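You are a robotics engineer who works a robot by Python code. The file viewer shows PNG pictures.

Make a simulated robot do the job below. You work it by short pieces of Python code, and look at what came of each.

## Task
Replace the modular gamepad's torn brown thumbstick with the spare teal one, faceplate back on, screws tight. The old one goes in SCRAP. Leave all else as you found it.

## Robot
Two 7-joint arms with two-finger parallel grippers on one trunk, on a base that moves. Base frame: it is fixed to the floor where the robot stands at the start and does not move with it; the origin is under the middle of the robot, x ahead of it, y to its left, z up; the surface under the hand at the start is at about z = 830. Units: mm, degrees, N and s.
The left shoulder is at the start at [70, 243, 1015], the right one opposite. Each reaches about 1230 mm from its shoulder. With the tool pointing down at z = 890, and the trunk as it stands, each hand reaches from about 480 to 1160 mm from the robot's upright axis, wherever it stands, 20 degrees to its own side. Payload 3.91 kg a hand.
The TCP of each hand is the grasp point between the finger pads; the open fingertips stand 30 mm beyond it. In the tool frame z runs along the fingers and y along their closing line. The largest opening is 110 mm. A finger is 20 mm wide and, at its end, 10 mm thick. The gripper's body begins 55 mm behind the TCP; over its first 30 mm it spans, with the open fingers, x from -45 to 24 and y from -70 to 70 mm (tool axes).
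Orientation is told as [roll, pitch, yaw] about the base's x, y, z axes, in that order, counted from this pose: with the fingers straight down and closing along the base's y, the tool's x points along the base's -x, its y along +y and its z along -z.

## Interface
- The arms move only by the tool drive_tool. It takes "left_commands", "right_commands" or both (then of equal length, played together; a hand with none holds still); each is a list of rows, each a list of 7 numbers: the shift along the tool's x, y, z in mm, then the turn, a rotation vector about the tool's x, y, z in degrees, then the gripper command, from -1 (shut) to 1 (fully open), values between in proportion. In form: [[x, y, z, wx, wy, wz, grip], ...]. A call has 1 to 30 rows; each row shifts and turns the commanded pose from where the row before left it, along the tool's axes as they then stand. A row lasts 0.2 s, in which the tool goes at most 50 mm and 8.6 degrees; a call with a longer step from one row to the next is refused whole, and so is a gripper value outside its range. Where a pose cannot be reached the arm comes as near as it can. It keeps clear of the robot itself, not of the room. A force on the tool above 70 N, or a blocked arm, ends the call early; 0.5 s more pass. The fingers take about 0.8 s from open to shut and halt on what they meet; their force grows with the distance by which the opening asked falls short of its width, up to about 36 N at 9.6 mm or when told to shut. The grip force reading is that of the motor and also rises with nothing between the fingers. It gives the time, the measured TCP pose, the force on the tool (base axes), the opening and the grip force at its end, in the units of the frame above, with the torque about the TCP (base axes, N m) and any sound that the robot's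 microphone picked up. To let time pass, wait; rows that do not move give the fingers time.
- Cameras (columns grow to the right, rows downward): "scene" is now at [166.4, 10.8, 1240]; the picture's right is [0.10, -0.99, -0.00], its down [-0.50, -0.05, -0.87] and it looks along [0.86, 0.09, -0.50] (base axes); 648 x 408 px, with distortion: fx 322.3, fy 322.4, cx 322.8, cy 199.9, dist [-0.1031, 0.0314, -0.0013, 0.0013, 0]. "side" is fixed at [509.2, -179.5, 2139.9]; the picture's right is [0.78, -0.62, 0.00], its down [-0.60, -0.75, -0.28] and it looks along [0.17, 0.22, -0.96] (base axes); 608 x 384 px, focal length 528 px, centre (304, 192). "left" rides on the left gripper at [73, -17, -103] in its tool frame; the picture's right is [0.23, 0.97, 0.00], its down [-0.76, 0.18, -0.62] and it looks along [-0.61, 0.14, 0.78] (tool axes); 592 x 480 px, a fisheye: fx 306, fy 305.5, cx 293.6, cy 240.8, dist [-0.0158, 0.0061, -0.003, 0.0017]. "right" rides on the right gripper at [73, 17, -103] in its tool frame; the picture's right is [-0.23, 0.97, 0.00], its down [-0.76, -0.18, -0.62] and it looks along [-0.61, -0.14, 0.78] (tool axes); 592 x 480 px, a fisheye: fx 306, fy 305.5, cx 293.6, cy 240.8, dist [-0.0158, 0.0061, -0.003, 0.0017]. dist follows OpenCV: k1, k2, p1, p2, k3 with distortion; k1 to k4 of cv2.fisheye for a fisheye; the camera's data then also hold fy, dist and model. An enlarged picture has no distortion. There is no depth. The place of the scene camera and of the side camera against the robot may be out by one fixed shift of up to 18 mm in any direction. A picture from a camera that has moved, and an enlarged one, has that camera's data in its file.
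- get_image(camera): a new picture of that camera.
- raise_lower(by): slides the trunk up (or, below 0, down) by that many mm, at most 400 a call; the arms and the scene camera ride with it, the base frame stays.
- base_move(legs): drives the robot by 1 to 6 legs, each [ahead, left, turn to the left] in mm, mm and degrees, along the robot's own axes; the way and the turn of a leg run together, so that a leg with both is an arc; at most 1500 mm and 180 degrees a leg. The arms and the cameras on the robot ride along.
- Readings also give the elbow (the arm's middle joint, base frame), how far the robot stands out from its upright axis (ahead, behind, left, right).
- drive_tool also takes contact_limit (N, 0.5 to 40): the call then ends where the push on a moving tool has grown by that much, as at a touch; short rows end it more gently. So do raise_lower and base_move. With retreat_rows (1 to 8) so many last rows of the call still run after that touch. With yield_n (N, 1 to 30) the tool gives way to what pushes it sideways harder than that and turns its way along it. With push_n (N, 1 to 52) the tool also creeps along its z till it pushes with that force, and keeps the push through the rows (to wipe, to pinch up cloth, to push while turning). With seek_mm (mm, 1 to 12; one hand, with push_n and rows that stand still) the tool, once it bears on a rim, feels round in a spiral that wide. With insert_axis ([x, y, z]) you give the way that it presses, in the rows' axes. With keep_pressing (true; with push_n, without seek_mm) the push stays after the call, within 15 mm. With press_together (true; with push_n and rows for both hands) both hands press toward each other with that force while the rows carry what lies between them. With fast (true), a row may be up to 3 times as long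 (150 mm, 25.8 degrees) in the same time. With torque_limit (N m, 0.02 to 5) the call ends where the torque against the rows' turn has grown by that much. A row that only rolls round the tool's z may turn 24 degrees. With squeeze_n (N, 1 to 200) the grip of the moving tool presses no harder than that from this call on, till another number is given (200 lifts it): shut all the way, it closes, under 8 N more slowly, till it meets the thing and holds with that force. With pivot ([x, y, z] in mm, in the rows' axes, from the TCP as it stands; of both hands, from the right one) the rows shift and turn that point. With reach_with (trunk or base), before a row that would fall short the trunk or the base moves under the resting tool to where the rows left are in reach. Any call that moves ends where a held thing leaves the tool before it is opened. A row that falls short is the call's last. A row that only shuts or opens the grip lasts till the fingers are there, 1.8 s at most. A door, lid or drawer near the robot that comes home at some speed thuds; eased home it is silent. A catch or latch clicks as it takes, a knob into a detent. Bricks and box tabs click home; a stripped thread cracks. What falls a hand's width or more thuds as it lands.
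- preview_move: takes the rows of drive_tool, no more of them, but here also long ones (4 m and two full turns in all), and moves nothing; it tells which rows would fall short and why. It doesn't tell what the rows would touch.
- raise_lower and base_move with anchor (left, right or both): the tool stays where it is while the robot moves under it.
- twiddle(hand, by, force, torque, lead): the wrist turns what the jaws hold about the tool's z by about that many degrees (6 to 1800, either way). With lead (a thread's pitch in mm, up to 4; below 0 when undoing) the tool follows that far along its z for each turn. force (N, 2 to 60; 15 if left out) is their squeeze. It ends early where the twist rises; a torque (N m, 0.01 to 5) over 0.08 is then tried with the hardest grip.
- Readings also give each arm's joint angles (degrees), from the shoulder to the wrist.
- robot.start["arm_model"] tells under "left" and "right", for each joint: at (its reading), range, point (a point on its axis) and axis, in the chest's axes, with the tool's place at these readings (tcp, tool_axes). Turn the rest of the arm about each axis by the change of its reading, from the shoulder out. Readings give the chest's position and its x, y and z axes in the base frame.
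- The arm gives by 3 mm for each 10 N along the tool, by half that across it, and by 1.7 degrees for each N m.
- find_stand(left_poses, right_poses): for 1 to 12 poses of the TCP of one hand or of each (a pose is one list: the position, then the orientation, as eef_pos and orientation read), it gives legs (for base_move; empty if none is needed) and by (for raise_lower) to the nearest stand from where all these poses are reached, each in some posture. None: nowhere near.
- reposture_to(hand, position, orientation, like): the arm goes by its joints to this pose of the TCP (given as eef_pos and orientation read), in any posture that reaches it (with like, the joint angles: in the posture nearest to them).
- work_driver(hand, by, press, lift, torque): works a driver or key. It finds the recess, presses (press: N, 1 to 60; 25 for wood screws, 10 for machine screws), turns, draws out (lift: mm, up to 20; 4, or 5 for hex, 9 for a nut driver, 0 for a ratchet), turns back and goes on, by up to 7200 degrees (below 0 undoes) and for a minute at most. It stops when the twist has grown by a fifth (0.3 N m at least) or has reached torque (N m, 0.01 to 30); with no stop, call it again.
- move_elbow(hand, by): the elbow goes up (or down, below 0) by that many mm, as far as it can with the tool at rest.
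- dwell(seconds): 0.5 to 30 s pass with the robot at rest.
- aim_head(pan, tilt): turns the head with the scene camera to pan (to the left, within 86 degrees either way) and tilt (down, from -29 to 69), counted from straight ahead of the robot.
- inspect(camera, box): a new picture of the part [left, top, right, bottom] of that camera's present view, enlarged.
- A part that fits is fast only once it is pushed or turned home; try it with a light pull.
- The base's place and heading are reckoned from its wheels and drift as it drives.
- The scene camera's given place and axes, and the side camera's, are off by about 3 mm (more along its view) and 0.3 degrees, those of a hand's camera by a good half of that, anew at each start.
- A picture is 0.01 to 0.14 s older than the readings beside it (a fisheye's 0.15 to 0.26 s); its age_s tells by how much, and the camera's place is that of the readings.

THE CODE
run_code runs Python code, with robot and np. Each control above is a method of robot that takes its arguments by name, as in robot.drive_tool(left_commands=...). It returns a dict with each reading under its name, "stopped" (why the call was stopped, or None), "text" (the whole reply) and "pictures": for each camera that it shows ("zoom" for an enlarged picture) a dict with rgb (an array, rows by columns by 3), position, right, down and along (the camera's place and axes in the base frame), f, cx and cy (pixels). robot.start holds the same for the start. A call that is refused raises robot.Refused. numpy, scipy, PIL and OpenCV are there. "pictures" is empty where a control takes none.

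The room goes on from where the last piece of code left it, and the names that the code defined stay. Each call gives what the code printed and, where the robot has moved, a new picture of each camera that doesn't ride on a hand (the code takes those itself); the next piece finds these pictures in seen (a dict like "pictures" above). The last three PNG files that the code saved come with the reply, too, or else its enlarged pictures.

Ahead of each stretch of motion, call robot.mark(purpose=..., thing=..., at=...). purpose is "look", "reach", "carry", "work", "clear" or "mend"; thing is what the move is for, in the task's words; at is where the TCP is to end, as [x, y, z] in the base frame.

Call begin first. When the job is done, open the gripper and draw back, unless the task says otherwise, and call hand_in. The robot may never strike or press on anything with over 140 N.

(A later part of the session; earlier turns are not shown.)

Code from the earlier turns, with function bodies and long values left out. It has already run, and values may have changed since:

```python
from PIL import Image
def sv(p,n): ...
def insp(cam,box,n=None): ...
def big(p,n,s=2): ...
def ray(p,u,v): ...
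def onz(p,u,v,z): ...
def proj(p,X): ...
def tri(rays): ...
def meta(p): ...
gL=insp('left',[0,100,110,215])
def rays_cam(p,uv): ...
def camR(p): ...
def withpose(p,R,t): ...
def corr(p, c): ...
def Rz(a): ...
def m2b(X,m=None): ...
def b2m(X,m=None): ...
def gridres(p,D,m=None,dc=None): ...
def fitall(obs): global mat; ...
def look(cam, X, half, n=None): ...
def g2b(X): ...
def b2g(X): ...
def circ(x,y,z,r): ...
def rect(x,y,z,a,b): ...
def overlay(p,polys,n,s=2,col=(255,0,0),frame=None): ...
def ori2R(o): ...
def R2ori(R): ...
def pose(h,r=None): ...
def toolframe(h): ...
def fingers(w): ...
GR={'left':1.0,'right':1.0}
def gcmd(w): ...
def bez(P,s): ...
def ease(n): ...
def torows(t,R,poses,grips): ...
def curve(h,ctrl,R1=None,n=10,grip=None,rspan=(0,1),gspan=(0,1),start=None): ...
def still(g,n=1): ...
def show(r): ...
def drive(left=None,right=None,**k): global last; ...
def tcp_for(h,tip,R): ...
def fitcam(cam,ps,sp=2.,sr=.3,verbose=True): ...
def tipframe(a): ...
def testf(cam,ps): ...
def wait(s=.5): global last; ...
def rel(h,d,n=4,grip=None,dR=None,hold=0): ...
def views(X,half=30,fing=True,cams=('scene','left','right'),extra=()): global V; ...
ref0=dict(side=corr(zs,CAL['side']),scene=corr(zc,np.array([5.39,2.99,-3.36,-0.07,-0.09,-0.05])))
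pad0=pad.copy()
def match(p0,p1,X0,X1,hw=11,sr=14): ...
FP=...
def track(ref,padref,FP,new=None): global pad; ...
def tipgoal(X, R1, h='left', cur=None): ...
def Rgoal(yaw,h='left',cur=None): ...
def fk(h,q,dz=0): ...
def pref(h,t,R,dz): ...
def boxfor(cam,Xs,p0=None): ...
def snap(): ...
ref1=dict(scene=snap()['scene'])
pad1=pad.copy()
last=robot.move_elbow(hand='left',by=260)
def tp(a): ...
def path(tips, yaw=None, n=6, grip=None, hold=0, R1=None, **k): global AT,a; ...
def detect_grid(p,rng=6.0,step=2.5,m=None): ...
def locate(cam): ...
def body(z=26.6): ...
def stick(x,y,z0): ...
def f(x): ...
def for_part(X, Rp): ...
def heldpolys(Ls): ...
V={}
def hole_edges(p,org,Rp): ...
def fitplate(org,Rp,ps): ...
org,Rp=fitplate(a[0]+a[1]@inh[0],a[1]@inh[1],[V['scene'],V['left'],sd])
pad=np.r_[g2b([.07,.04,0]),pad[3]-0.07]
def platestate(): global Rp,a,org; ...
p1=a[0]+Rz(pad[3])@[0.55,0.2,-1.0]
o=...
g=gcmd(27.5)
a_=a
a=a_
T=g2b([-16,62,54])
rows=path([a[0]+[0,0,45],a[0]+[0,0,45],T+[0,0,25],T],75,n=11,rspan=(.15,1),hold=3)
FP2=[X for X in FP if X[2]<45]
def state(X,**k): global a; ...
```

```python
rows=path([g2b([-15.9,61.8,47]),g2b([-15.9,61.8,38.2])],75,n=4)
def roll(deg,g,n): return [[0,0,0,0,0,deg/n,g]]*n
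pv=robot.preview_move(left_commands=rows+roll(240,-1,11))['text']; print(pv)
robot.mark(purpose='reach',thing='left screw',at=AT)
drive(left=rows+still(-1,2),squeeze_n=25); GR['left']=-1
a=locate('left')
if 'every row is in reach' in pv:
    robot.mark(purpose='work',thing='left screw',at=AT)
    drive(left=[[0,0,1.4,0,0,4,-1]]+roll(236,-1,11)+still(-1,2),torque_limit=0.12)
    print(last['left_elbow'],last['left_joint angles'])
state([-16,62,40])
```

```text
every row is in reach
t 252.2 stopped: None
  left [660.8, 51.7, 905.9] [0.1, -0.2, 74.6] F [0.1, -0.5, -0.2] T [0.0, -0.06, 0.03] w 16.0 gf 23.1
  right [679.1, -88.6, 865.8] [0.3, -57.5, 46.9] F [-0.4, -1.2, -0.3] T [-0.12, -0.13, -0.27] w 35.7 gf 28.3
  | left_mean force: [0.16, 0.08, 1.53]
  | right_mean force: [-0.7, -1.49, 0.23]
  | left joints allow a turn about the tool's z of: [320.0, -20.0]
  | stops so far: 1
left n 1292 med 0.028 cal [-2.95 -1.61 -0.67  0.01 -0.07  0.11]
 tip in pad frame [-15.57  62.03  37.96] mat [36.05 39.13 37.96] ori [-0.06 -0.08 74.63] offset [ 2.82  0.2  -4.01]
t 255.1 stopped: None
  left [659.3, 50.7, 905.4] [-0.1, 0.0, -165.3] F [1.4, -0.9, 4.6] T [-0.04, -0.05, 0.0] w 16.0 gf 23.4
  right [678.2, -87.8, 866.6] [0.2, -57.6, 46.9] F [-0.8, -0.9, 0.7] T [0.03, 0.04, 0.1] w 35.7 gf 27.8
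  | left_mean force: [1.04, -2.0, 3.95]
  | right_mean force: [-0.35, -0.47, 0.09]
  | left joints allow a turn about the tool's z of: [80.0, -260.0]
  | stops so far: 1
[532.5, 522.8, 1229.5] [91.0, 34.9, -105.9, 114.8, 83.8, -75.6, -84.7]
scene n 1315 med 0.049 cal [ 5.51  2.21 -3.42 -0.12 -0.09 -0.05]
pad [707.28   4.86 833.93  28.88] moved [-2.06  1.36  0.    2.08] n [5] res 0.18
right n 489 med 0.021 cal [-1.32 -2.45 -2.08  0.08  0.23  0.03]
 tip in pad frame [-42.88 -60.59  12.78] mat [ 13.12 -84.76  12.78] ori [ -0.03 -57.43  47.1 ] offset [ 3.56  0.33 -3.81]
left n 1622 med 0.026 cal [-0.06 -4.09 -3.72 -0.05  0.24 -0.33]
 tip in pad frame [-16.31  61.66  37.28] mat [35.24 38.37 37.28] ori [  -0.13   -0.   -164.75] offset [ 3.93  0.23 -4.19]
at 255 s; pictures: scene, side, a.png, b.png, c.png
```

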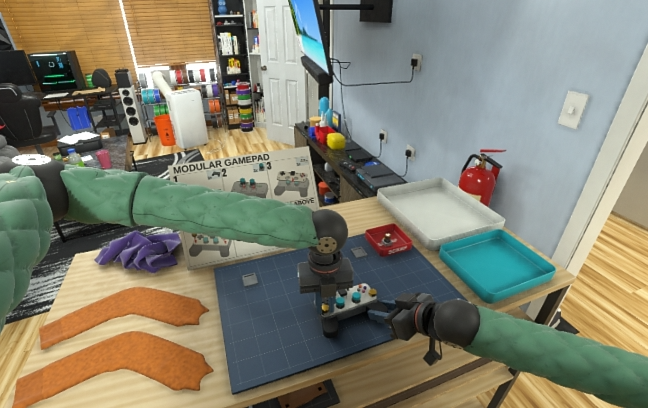

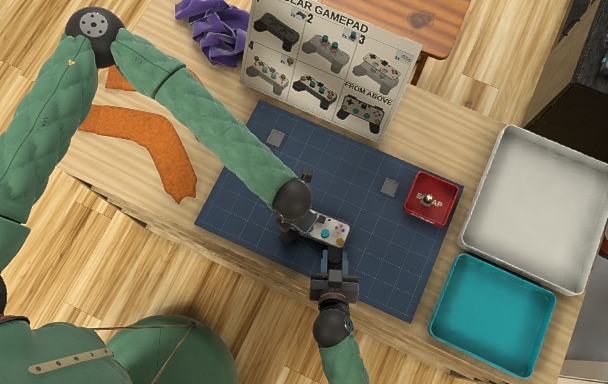

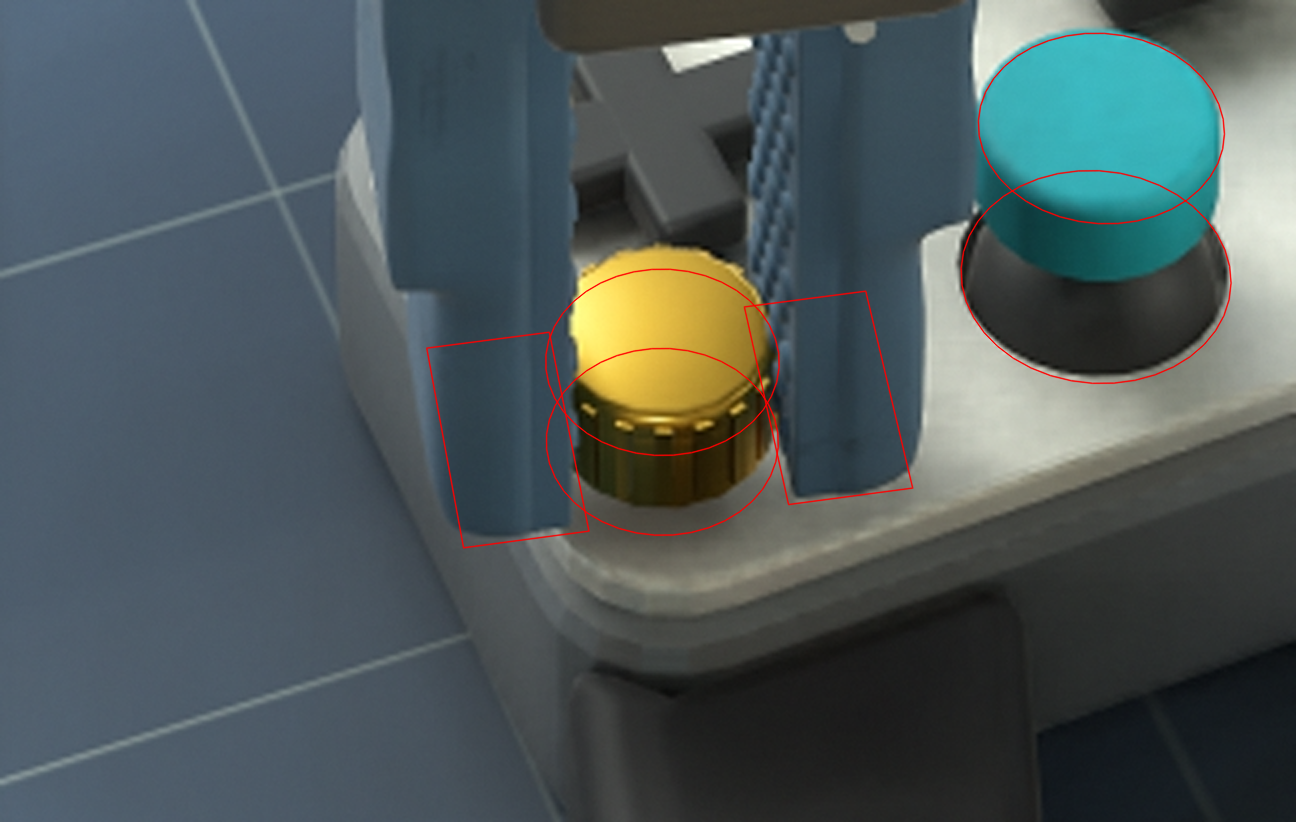

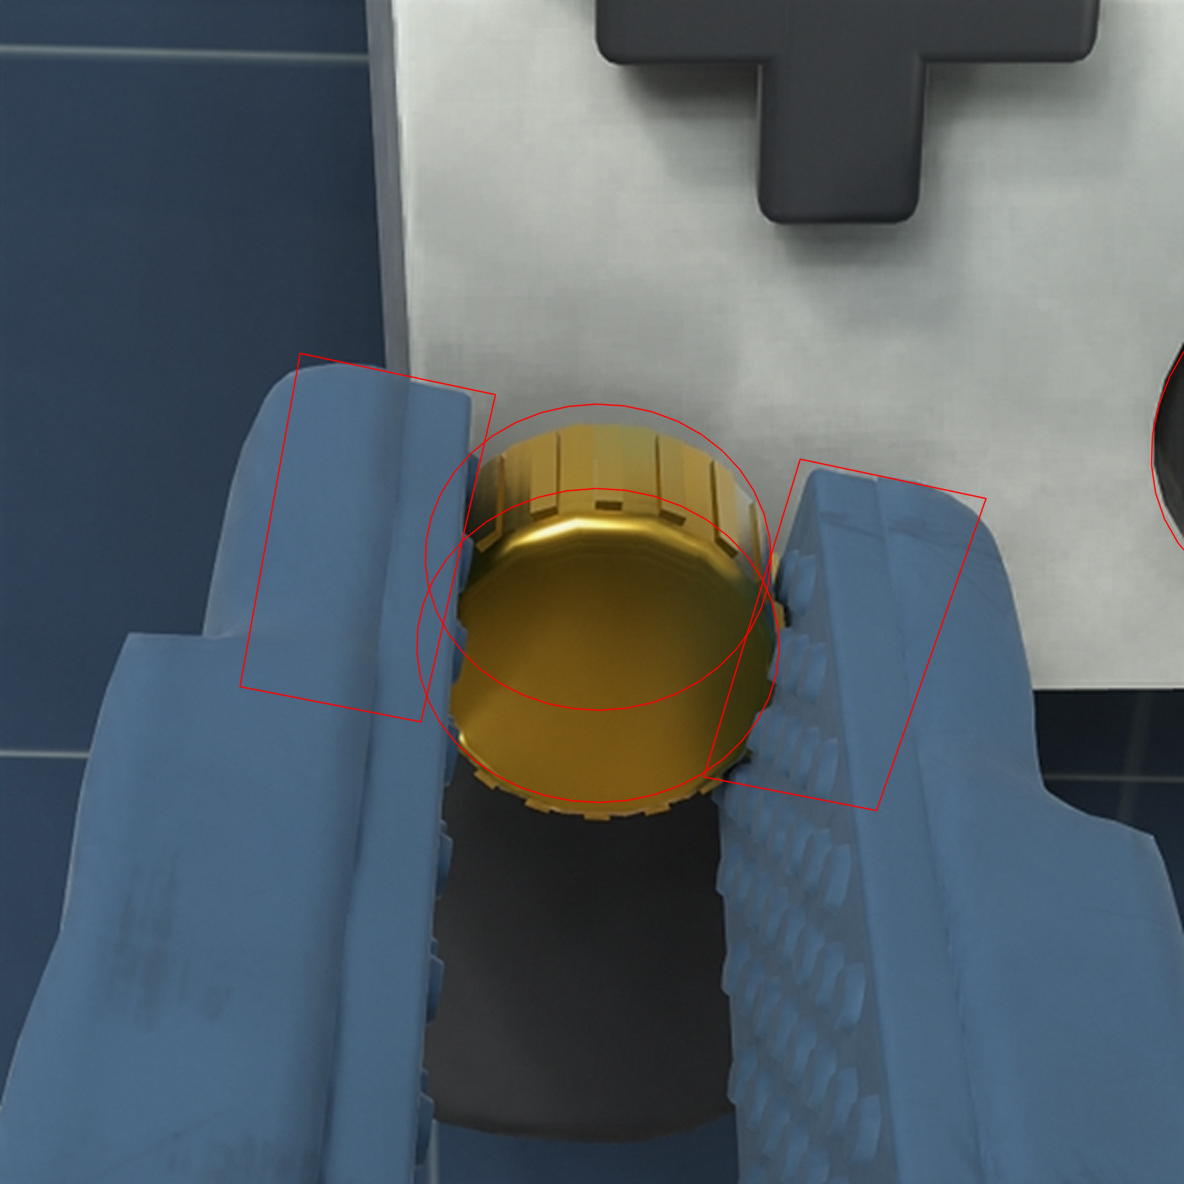

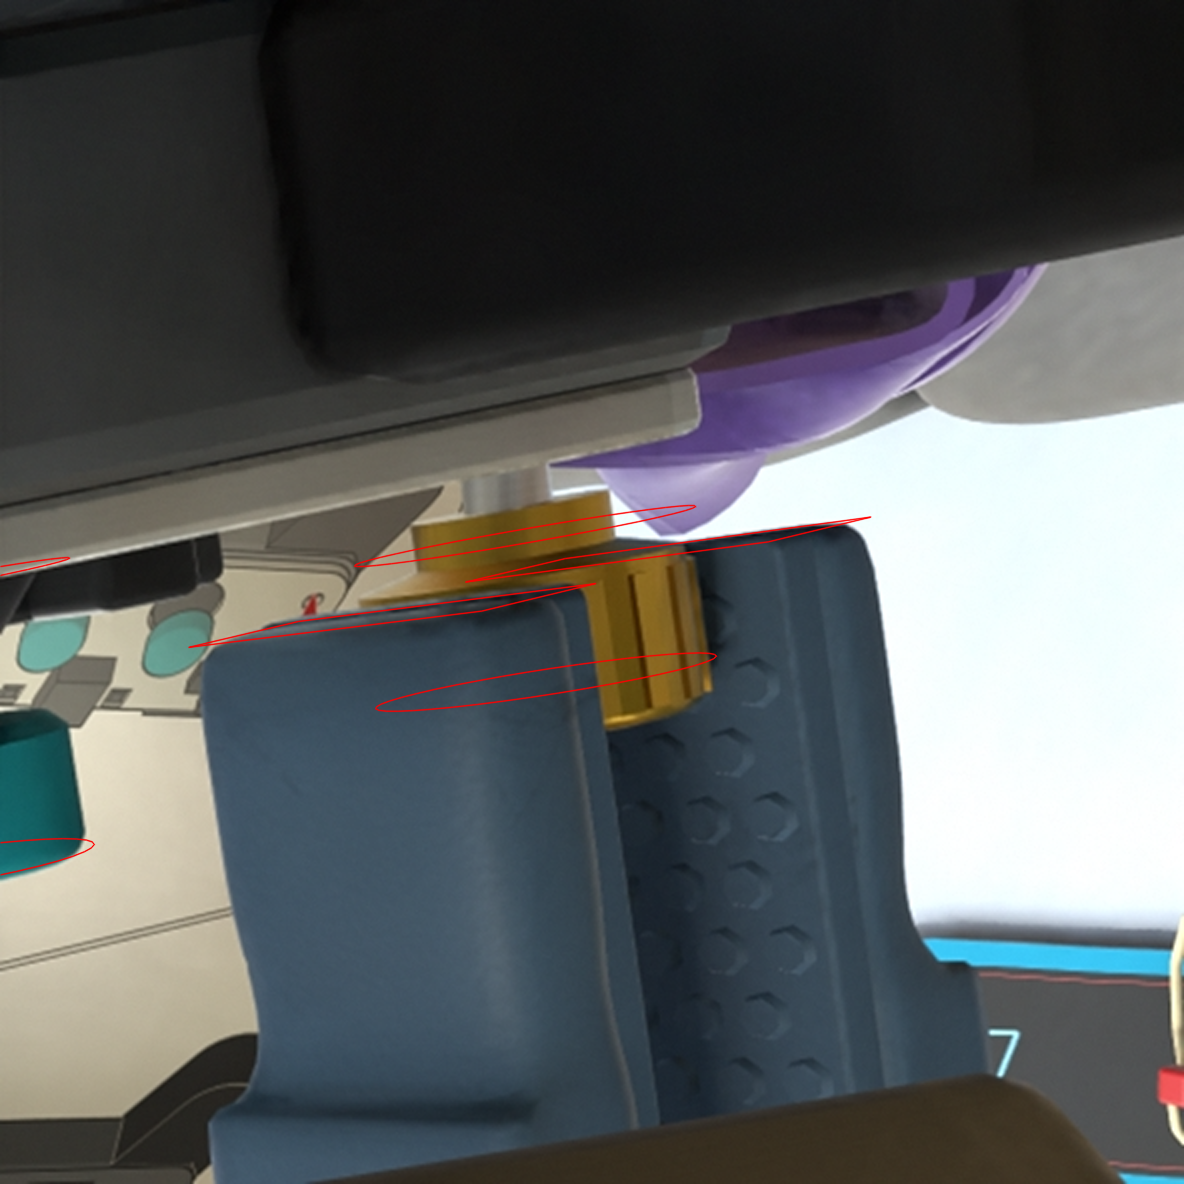

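```python
def brief(r):
    ex=[ln for ln in r['text'].split('\n') if ln.split(':')[0] not in robot.start and 'allow a turn' not in ln and 'stops so far' not in ln]
    print('t',r['time_s'],r['stopped'],'L',r['left_eef_pos'],r['left_orientation'],'F',r['left_wrist_force'],'T',r['left_ft_torque'],'w',r['left_grip_width'],'elbow',r['left_elbow'][2],ex)
def go(rows,**k):
    global last
    last=robot.drive_tool(left_commands=rows,**k); GR['left']=rows[-1][6]; brief(last); return last
g=gcmd(26.5)
def regrip(back,up=0.0,n=None):
    n=n or int(np.ceil(back/24))
    go(([[0,0,-up,0,0,0,-1]] if up else [])+still(g,1))
    assert last['left_grip_width']>23
    r=go(roll(-back,g,n)); assert not r['stopped']
    return go(still(-1,1))
total=240
for k in range(4):
    regrip(240,up=0.6 if k==0 else 0)
    r=go(roll(240,-1,10),torque_limit=0.12); total+=240
    a=locate('left')
    if r['stopped'] or r['left_elbow'][2]<1050 or b2g(a[0])[2]<35.2: break
print(total)
state([-16,62,40])
```

```text
t 255.8 None L [658.5, 52.0, 903.0] [-0.2, -0.1, -165.4] F [0.6, 0.6, -0.1] T [-0.02, -0.02, -0.01] w 26.3 elbow 1226.0 []
t 258.2 None L [658.6, 52.1, 903.1] [0.1, -0.2, 75.1] F [0.5, 0.2, -0.1] T [-0.03, 0.01, -0.03] w 26.3 elbow 1163.5 []
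t 259.5 None L [658.6, 52.0, 902.8] [0.2, -0.3, 75.1] F [0.3, 0.8, 0.6] T [0.01, -0.02, 0.01] w 16.6 elbow 1163.5 ['left_mean force: [0.54, -0.37, 0.08]', 'right_mean force: [-1.46, -0.24, 0.4]']
t 261.9 None L [658.5, 52.0, 902.5] [-0.5, -0.1, -164.9] F [0.2, -0.2, 0.0] T [0.01, -0.07, 0.02] w 16.6 elbow 1226.1 []
left n 1654 med 0.025 cal [-4.24 -3.96 -3.88  0.01  2.69 -3.38]
 tip in pad frame [-16.32  62.28  35.96] mat [35.2  38.99 35.96] ori [  -0.57    0.1  -160.53] offset [ 4.53 -0.72 -2.61]
t 262.8 None L [658.5, 52.0, 903.2] [-0.5, -0.2, -164.8] F [0.1, -0.1, -0.1] T [0.0, -0.01, -0.02] w 26.4 elbow 1226.1 ['left_mean force: [0.12, 0.05, -0.82]', 'right_mean force: [-0.79, 1.17, 0.48]']
t 265.4 None L [660.0, 52.3, 904.1] [0.2, -0.5, 74.8] F [-0.3, -0.2, 0.4] T [0.0, 0.06, 0.01] w 26.4 elbow 1169.3 []
t 266.1 None L [660.1, 52.5, 903.7] [0.4, 0.0, 75.0] F [-0.6, 1.2, -0.1] T [-0.06, -0.05, -0.01] w 16.8 elbow 1166.0 ['left_mean force: [-0.04, -0.48, -0.11]', 'right_mean force: [-0.57, -0.13, 0.43]']
t 268.6 None L [659.8, 51.7, 903.7] [-0.2, -0.2, -165.1] F [1.1, -0.7, 0.2] T [-0.01, -0.02, 0.02] w 16.8 elbow 1224.6 []
left n 1616 med 0.025 cal [-1.95 -3.52 -3.71  0.01  1.47 -1.94]
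 tip in pad frame [-16.5   62.53  35.89] mat [35.01 39.23 35.89] ori [  -0.47    0.03 -162.56] offset [ 2.96 -0.13 -3.88]
t 269.3 None L [659.8, 52.4, 905.1] [-0.4, -0.2, -165.3] F [0.6, -0.1, -0.9] T [0.01, 0.01, 0.02] w 26.7 elbow 1228.6 ['left_mean force: [0.01, -0.43, -1.04]', 'right_mean force: [0.78, 1.47, 0.56]']
t 271.8 None L [660.3, 50.7, 904.7] [0.4, -0.3, 75.0] F [0.1, 0.0, -0.3] T [0.0, -0.01, -0.04] w 26.7 elbow 1165.5 []
t 272.7 None L [660.0, 50.7, 904.4] [0.0, -0.4, 75.1] F [-0.6, -0.5, -0.2] T [0.01, -0.03, -0.04] w 16.4 elbow 1165.5 ['left_mean force: [0.28, 0.12, 0.02]', 'right_mean force: [-0.7, 0.03, 0.29]']
t 275.2 None L [659.4, 50.2, 902.8] [-0.3, 0.0, -165.2] F [-0.3, -1.9, 0.2] T [-0.04, -0.02, 0.03] w 16.6 elbow 1224.9 []
left n 1621 med 0.025 cal [-2.42 -4.22 -1.49 -0.03  1.59 -2.2 ]
 tip in pad frame [-16.09  61.91  36.22] mat [35.44 38.63 36.22] ori [  -0.48    0.19 -162.46] offset [ 3.92  0.95 -2.65]
t 275.9 None L [660.9, 51.4, 903.6] [-0.4, -0.1, -165.2] F [-0.4, 1.0, -0.4] T [0.0, -0.01, 0.02] w 26.6 elbow 1226.0 ['left_mean force: [0.08, 0.14, -0.68]', 'right_mean force: [0.47, 0.19, 0.56]']
t 278.5 None L [660.8, 51.5, 903.2] [0.2, -0.4, 74.8] F [0.9, 0.5, -0.1] T [0.0, 0.0, -0.04] w 26.6 elbow 1165.3 []
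t 279.8 None L [660.6, 51.0, 904.8] [0.1, -0.1, 74.7] F [0.4, 0.4, 1.2] T [-0.02, -0.04, -0.01] w 16.7 elbow 1166.1 ['left_mean force: [0.21, -0.16, 0.48]', 'right_mean force: [-0.33, -0.92, 0.01]']
t 282.5 None L [659.5, 51.3, 904.4] [-0.1, 0.1, -165.3] F [0.0, -0.3, 2.0] T [-0.03, 0.04, 0.02] w 16.7 elbow 1227.5 []
left n 1605 med 0.026 cal [ 0.54 -5.12 -2.6  -0.38 -0.1  -0.12]
 tip in pad frame [-16.23  62.07  36.62] mat [35.29 38.78 36.62] ori [  -0.26   -0.3  -165.12] offset [ 3.55  0.01 -3.85]
1200
scene n 1299 med 0.049 cal [ 5.56  2.32 -3.49 -0.12 -0.09 -0.05]
pad [706.86   5.29 833.93  29.36] moved [-2.48  1.79  0.    2.56] n [4] res 0.21
right n 491 med 0.018 cal [-1.3  -2.46 -2.08  0.07  0.23  0.03]
 tip in pad frame [-43.13 -60.47  12.76] mat [ 13.21 -84.42  12.76] ori [ -0.01 -57.42  47.01] offset [ 2.19  0.87 -3.73]
left n 1607 med 0.026 cal [ 0.54 -5.12 -2.6  -0.38 -0.1  -0.12]
 tip in pad frame [-15.56  61.62  36.62] mat [35.29 38.78 36.62] ori [  -0.26   -0.3  -165.12] offset [ 3.55  0.01 -3.85]
at 282 s; pictures: scene, side, a.png, b.png, c.png
```

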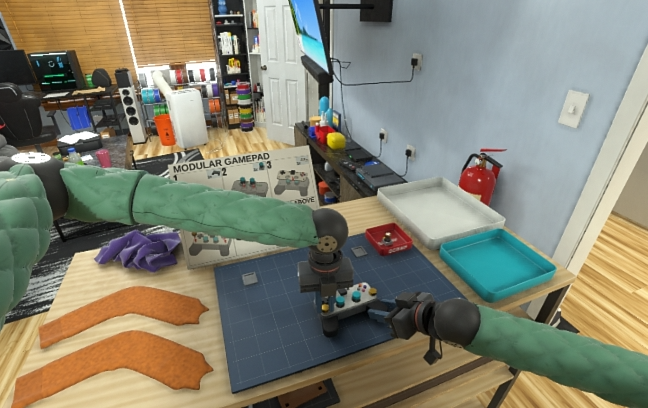

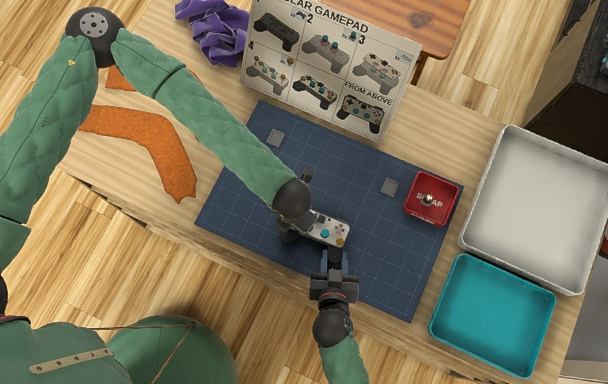

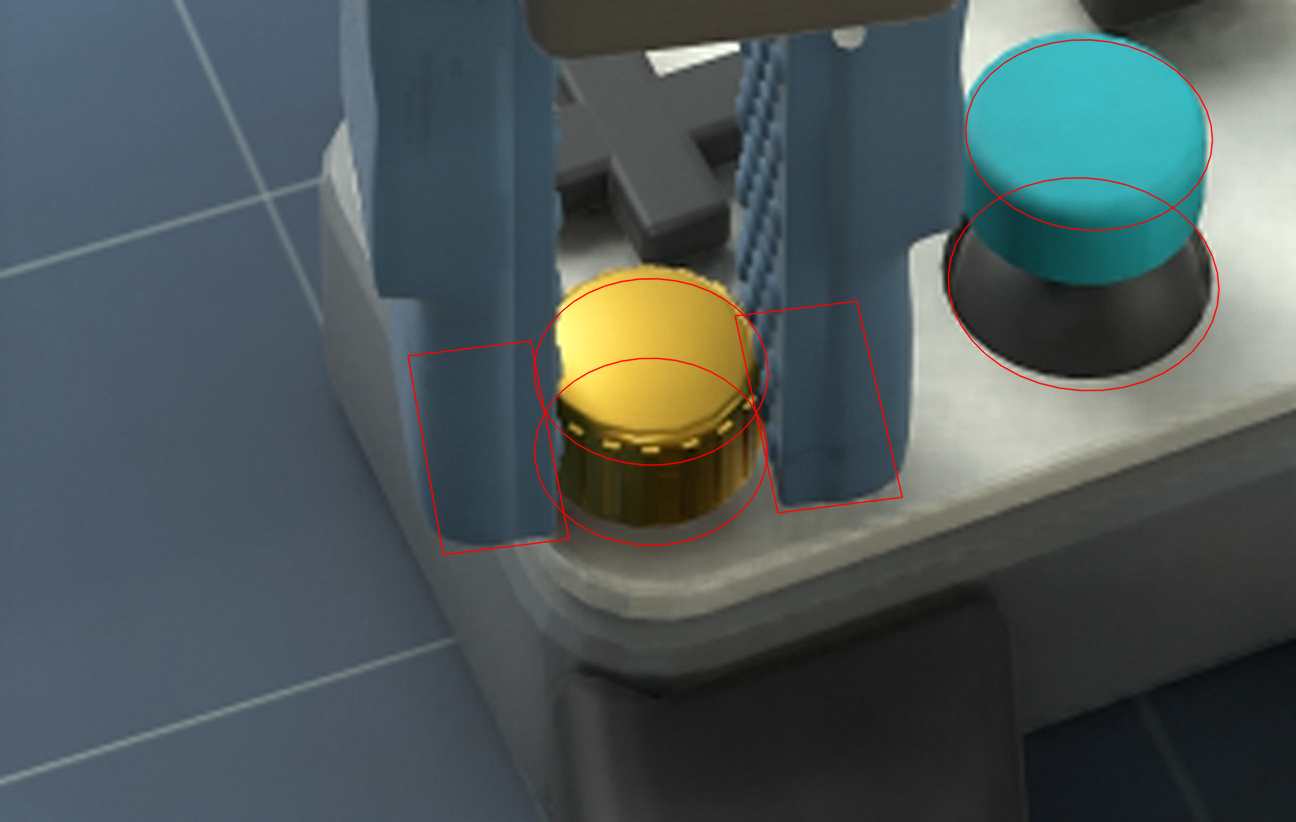

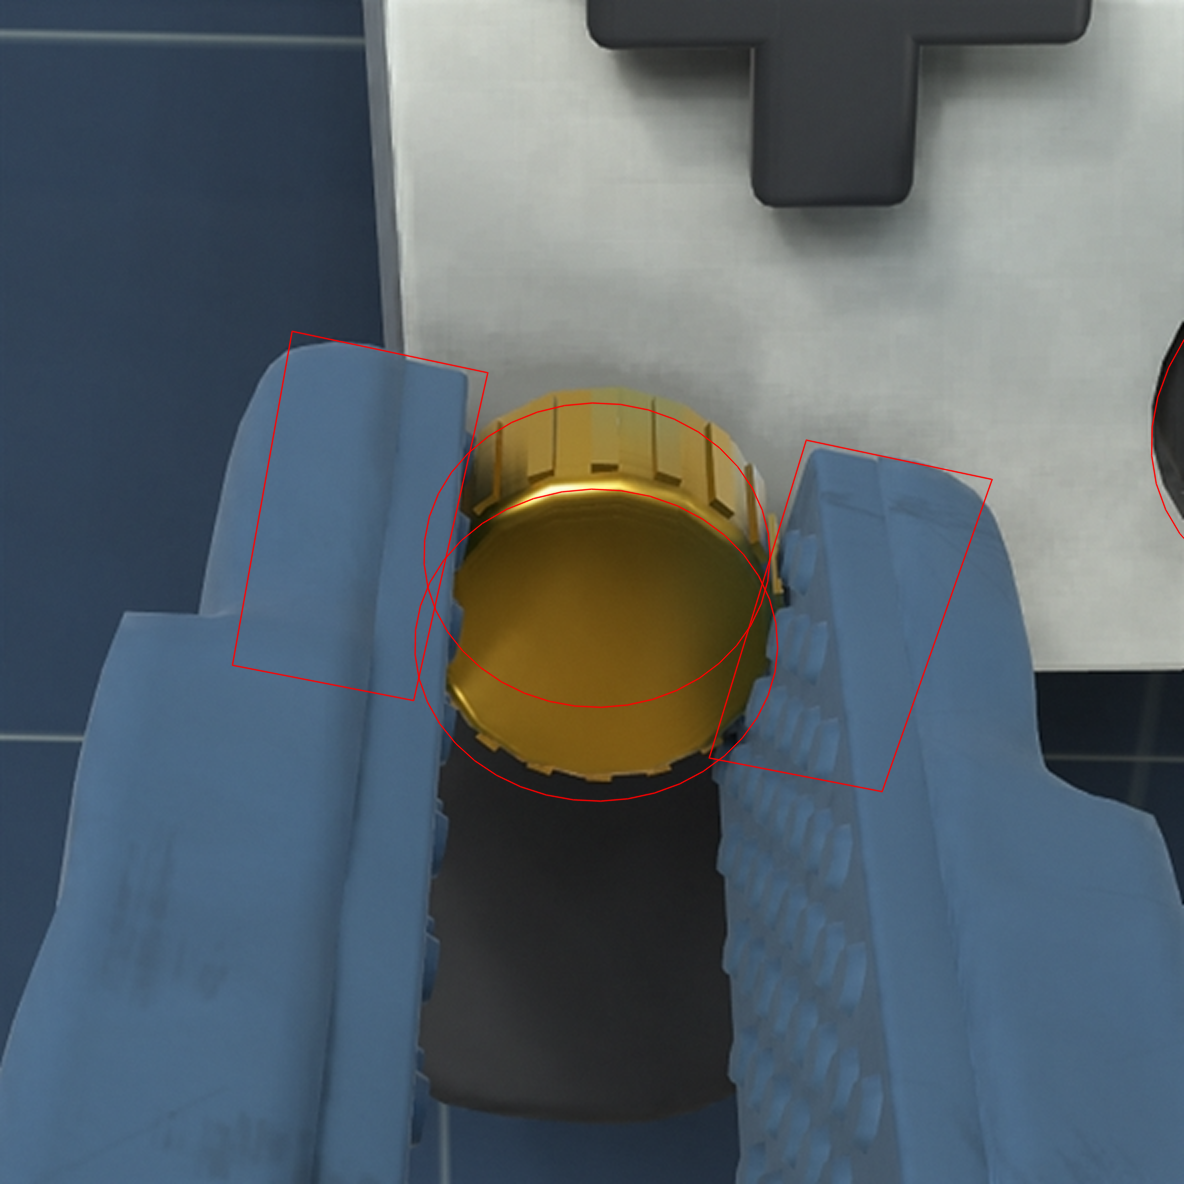

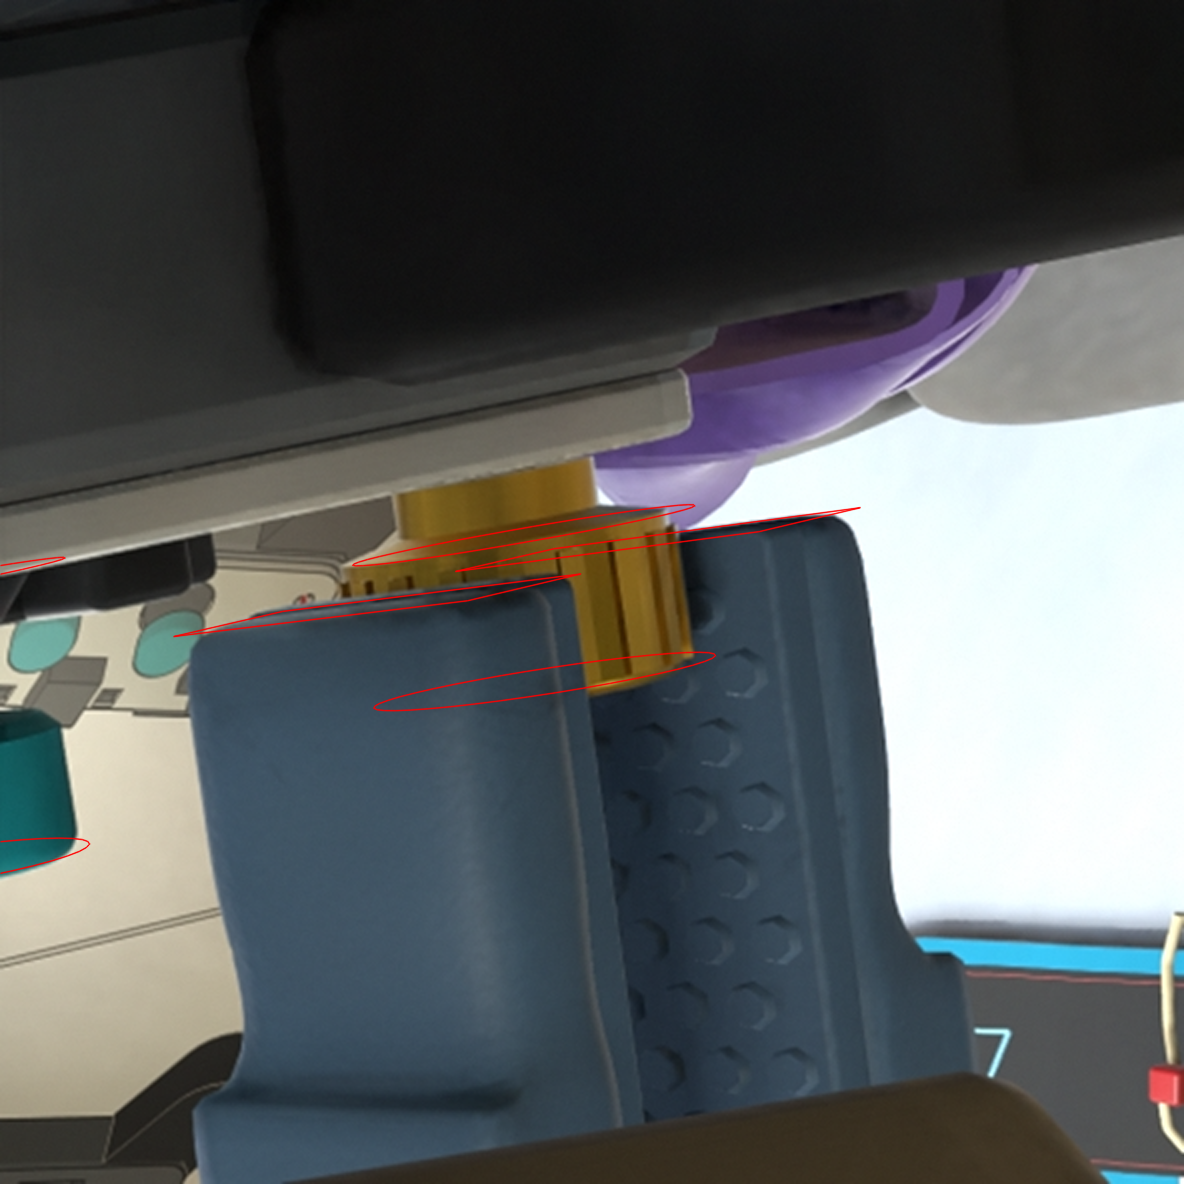

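```python
pad=np.array([707.2,4.8,pad[2],28.6])
regrip(240)
r=go(roll(140,-1,6)+roll(150,-1,24),torque_limit=0.08,squeeze_n=30)
def turned(): return (75-last['left_orientation'][2])%360
print('turned',turned())
def tq(n=1):
    global last
    T=[]
    for i in range(n): last=robot.dwell(seconds=.5); T.append(last['left_ft_torque'])
    print('torque',np.array(T)[:,2],'yaw',last['left_orientation'][2],'F',last.get('left_mean force'))
tq(1); locate('right'); a=locate('left'); views([-16,62,40],fing=False)
```

```text
t 283.0 None L [659.5, 51.4, 904.0] [-0.2, 0.0, -165.3] F [-0.3, -0.1, -0.1] T [-0.02, 0.01, 0.02] w 26.5 elbow 1227.5 ['left_mean force: [0.04, 0.03, 0.99]', 'right_mean force: [-0.88, 0.0, 0.34]']
t 285.5 None L [660.9, 50.7, 905.2] [0.1, -0.3, 75.2] F [0.3, 0.0, 0.7] T [0.02, -0.03, -0.01] w 26.5 elbow 1166.7 []
t 286.4 None L [660.7, 50.8, 904.9] [0.2, -0.4, 74.8] F [-0.4, 0.7, -0.7] T [-0.06, -0.05, 0.02] w 16.4 elbow 1169.2 ['left_mean force: [0.13, -0.05, 0.04]', 'right_mean force: [-0.77, -1.11, -0.07]']
t 292.2 stopped in row 25 (left hand): the torque grew by the amount asked; the commanded pose is now the measured one L [659.6, 51.9, 903.1] [-0.3, -0.1, 179.6] F [-0.2, -0.9, 0.3] T [-0.05, 0.0, -0.04] w 16.4 elbow 1231.6 ['stopped in row 25 (left hand): the torque grew by the amount asked; the commanded pose is now the measured one']
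turned 255.4
torque [-0.04] yaw 179.6 F [0.48, -0.1, 1.17]
right n 485 med 0.018 cal [-1.58 -3.34 -1.3   0.01  0.12 -0.03]
 tip in pad frame [-42.55 -60.26  12.75] mat [ 13.05 -84.25  12.75] ori [ -0.06 -57.39  47.25] offset [ 2.13  0.97 -3.66]
left n 1530 med 0.028 cal [ 1.34 -5.13 -3.    0.11 -0.11 -0.01]
 tip in pad frame [-16.19  62.14  36.01] mat [35.54 38.92 36.01] ori [ -0.42   0.04 179.63] offset [ 3.69 -0.45 -3.15]
at 293 s; pictures: scene, side, a.png, b.png, c.png
```

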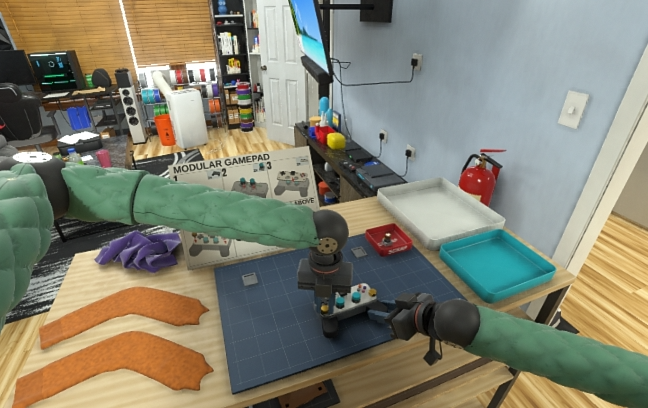

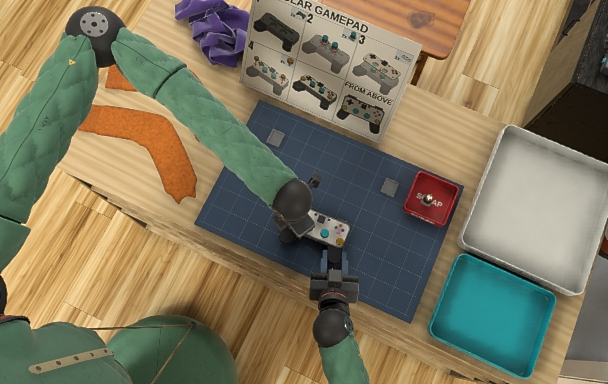

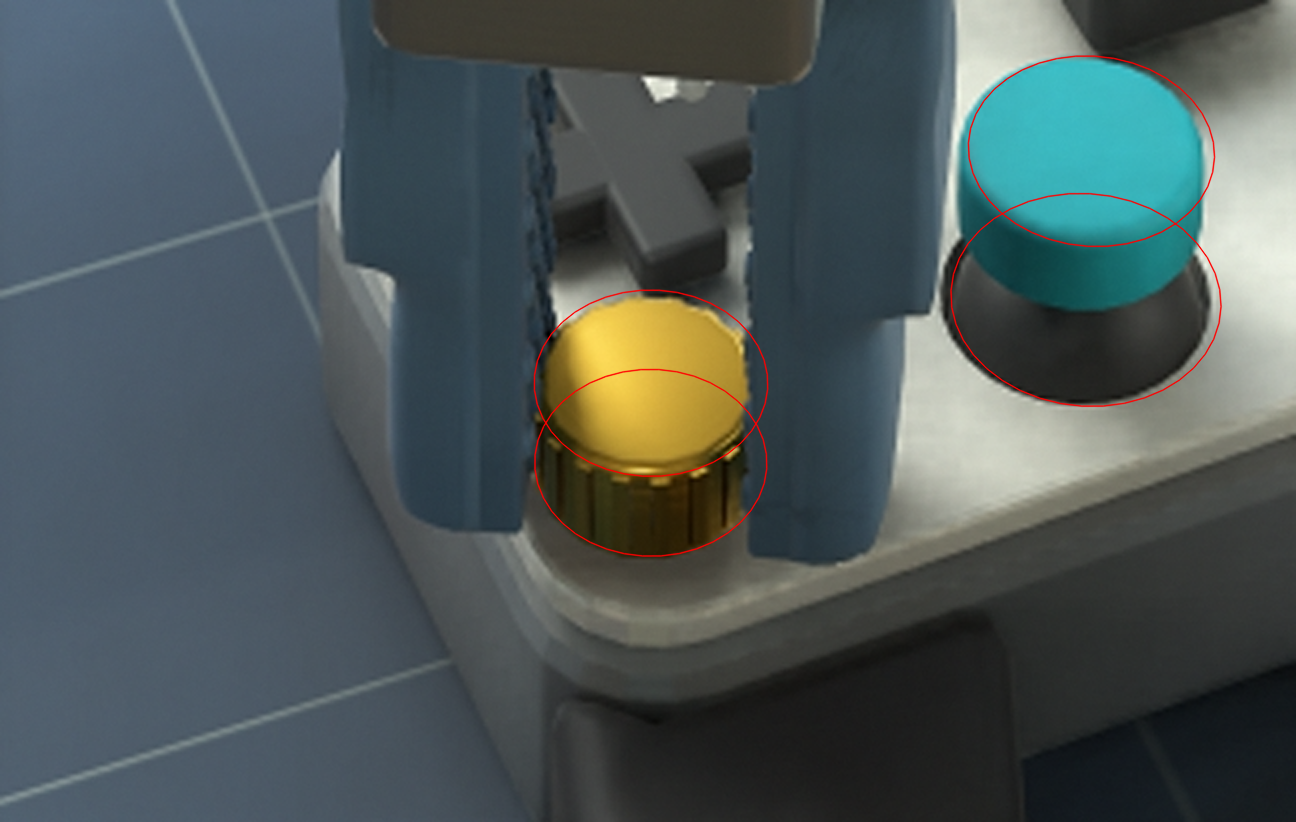

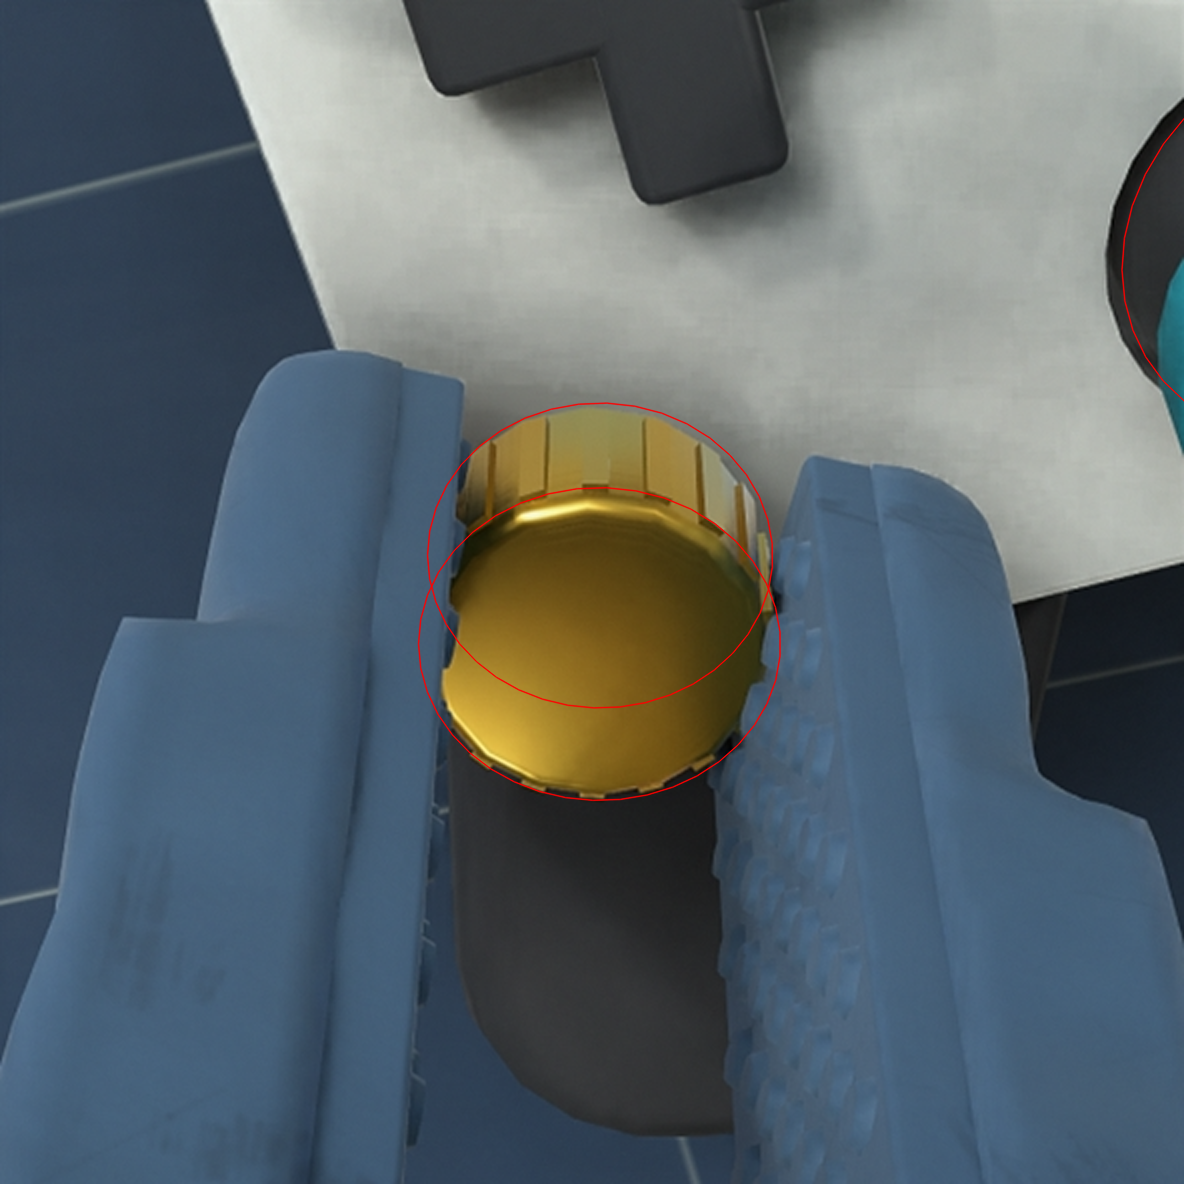

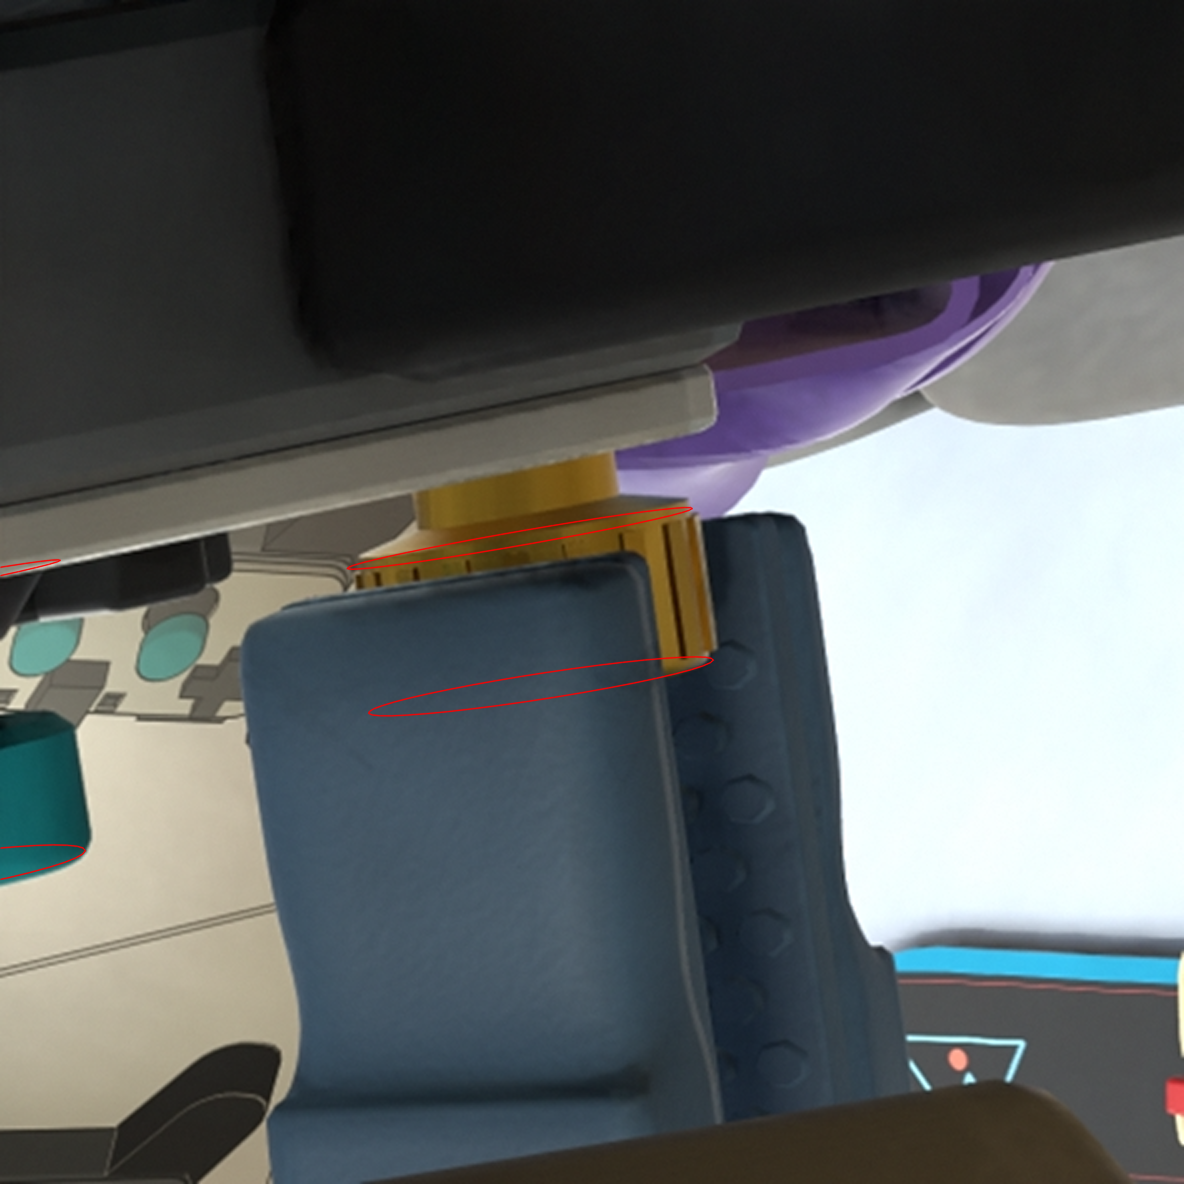

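```python
y0=last['left_orientation'][2]; b0=insp('left',[255,150,335,230])
r=go(roll(24,-1,12),torque_limit=0.18,squeeze_n=200)
print('more',(y0-last['left_orientation'][2])%360, last['right_wrist_force'])
b1=insp('left',[255,150,335,230]); Image.fromarray(np.hstack([b0['rgb'],b1['rgb']])).save('a.png')
```

```text
t 297.4 None L [659.7, 51.7, 902.9] [-0.3, -0.2, 156.1] F [0.3, 0.2, 0.3] T [0.01, -0.05, 0.09] w 16.4 elbow 1234.9 []
more 23.5 [-1.3, -0.6, 1.1]
at 297 s; pictures: scene, side, a.png
```

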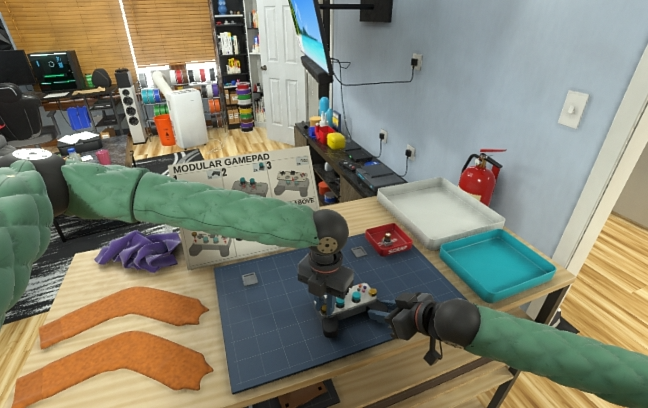

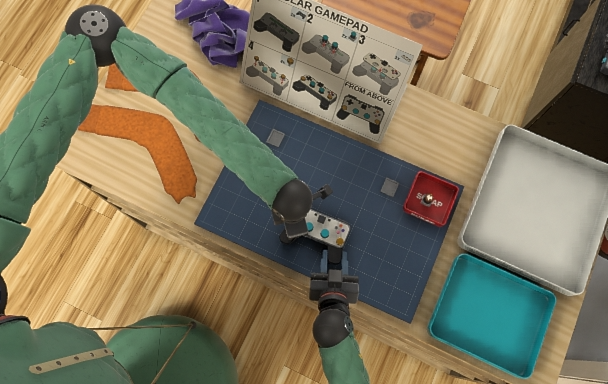

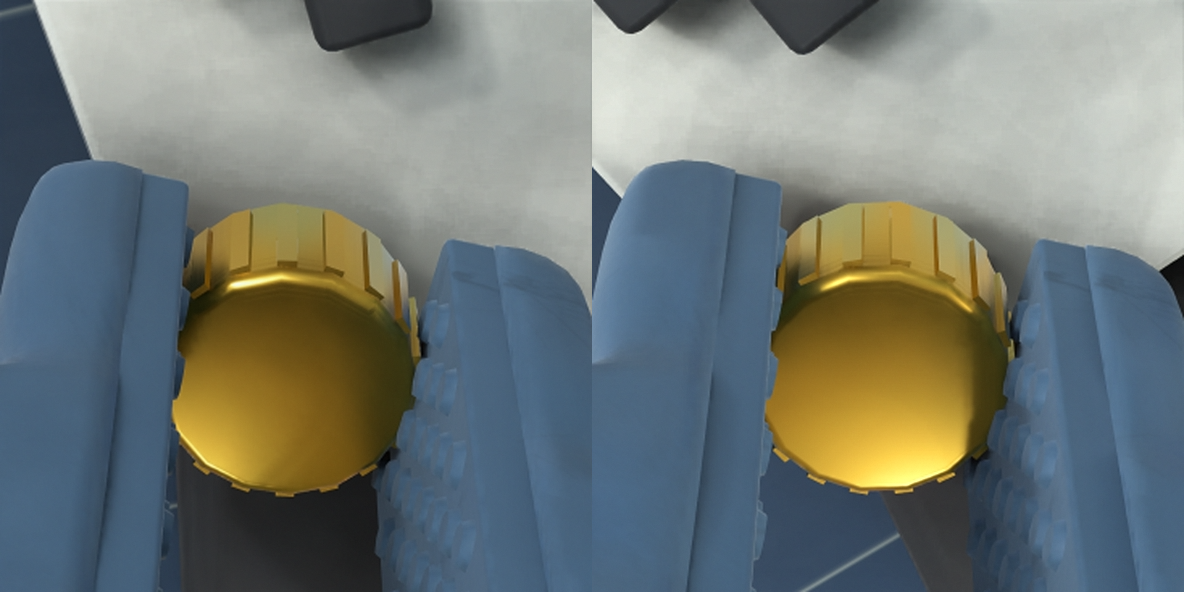

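```python
import inspect as _i
robot.mark(purpose='work',thing='left faceplate screw',at=[659.7,51.7,902.9])
go(still(g,1)); assert last['left_grip_width']>23
go(roll(-40,g,2))
go(still(-1,1),squeeze_n=200)
print(last['left_finger_force'],last['left_ft_torque'])
p1=look('left',g2b([-16,62,42]),22,'a.png')
go(roll(30,-1,15),torque_limit=0.15)
print(last['text'])
p2=look('left',g2b([-16,62,42]),22,'b.png')
```

```text
t 298.1 None L [660.1, 51.6, 904.0] [-0.3, -0.4, 155.5] F [-0.4, 0.3, 0.6] T [-0.02, 0.03, 0.0] w 26.7 elbow 1237.7 ['left_mean force: [0.3, 0.04, 0.14]', 'right_mean force: [-1.32, -0.84, 0.0]']
t 298.9 None L [659.6, 51.6, 904.3] [-0.5, -0.1, -164.2] F [-0.3, 0.8, 0.5] T [0.0, -0.04, -0.02] w 26.7 elbow 1225.0 []
t 299.5 None L [659.6, 51.4, 904.1] [-0.5, -0.1, -164.2] F [0.9, -0.8, 0.5] T [0.03, 0.0, 0.03] w 16.0 elbow 1225.0 ['left_mean force: [0.34, -0.68, 0.11]', 'right_mean force: [-1.32, -0.93, 0.13]']
35.8 [0.03, 0.0, 0.03]
t 304.0 None L [660.3, 51.0, 904.9] [-0.4, -0.2, 166.1] F [1.2, 2.3, 0.1] T [-0.03, 0.02, 0.13] w 16.3 elbow 1231.2 []
time_s: 304.0
left_eef_pos: [660.3, 51.0, 904.9]
left_orientation: [-0.4, -0.2, 166.1]
left_wrist_force: [1.2, 2.3, 0.1]
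left_ft_torque: [-0.03, 0.02, 0.13]
left_grip_width: 16.3
left_finger_force: 36.3
left_joint angles: [91.6, 34.6, -106.6, 114.8, 84.0, -75.5, -113.1]
left_elbow: [533.6, 520.2, 1231.2]
right_eef_pos: [680.3, -86.7, 866.7]
right_orientation: [0.4, -57.5, 46.8]
right_wrist_force: [0.4, 0.5, 1.2]
right_ft_torque: [0.01, -0.02, -0.04]
right_grip_width: 35.7
right_finger_force: 27.7
right_joint angles: [49.2, 53.2, -74.2, 124.1, 29.9, -36.5, 36.8]
right_elbow: [346.3, -655.7, 1006.1]
left joints allow a turn about the tool's z of: [50.0, -290.0]
trunk travel left (down, up): [-674.0, 266.0]
robot x, y, heading: [-0.7, -3.6, 0.0]
stands out: [761.0, 270.0, 607.0, 742.0]
chest position: [11.4, -1.1, 1228.8]
chest axes: [[1.0, -0.0001, -0.0091], [0.0001, 1.0, 0.001], [0.0091, -0.001, 1.0]]
head pan, tilt: [5.9, 29.6]
stops so far: 1
at 304 s; pictures: scene, side, a.png, b.png
```

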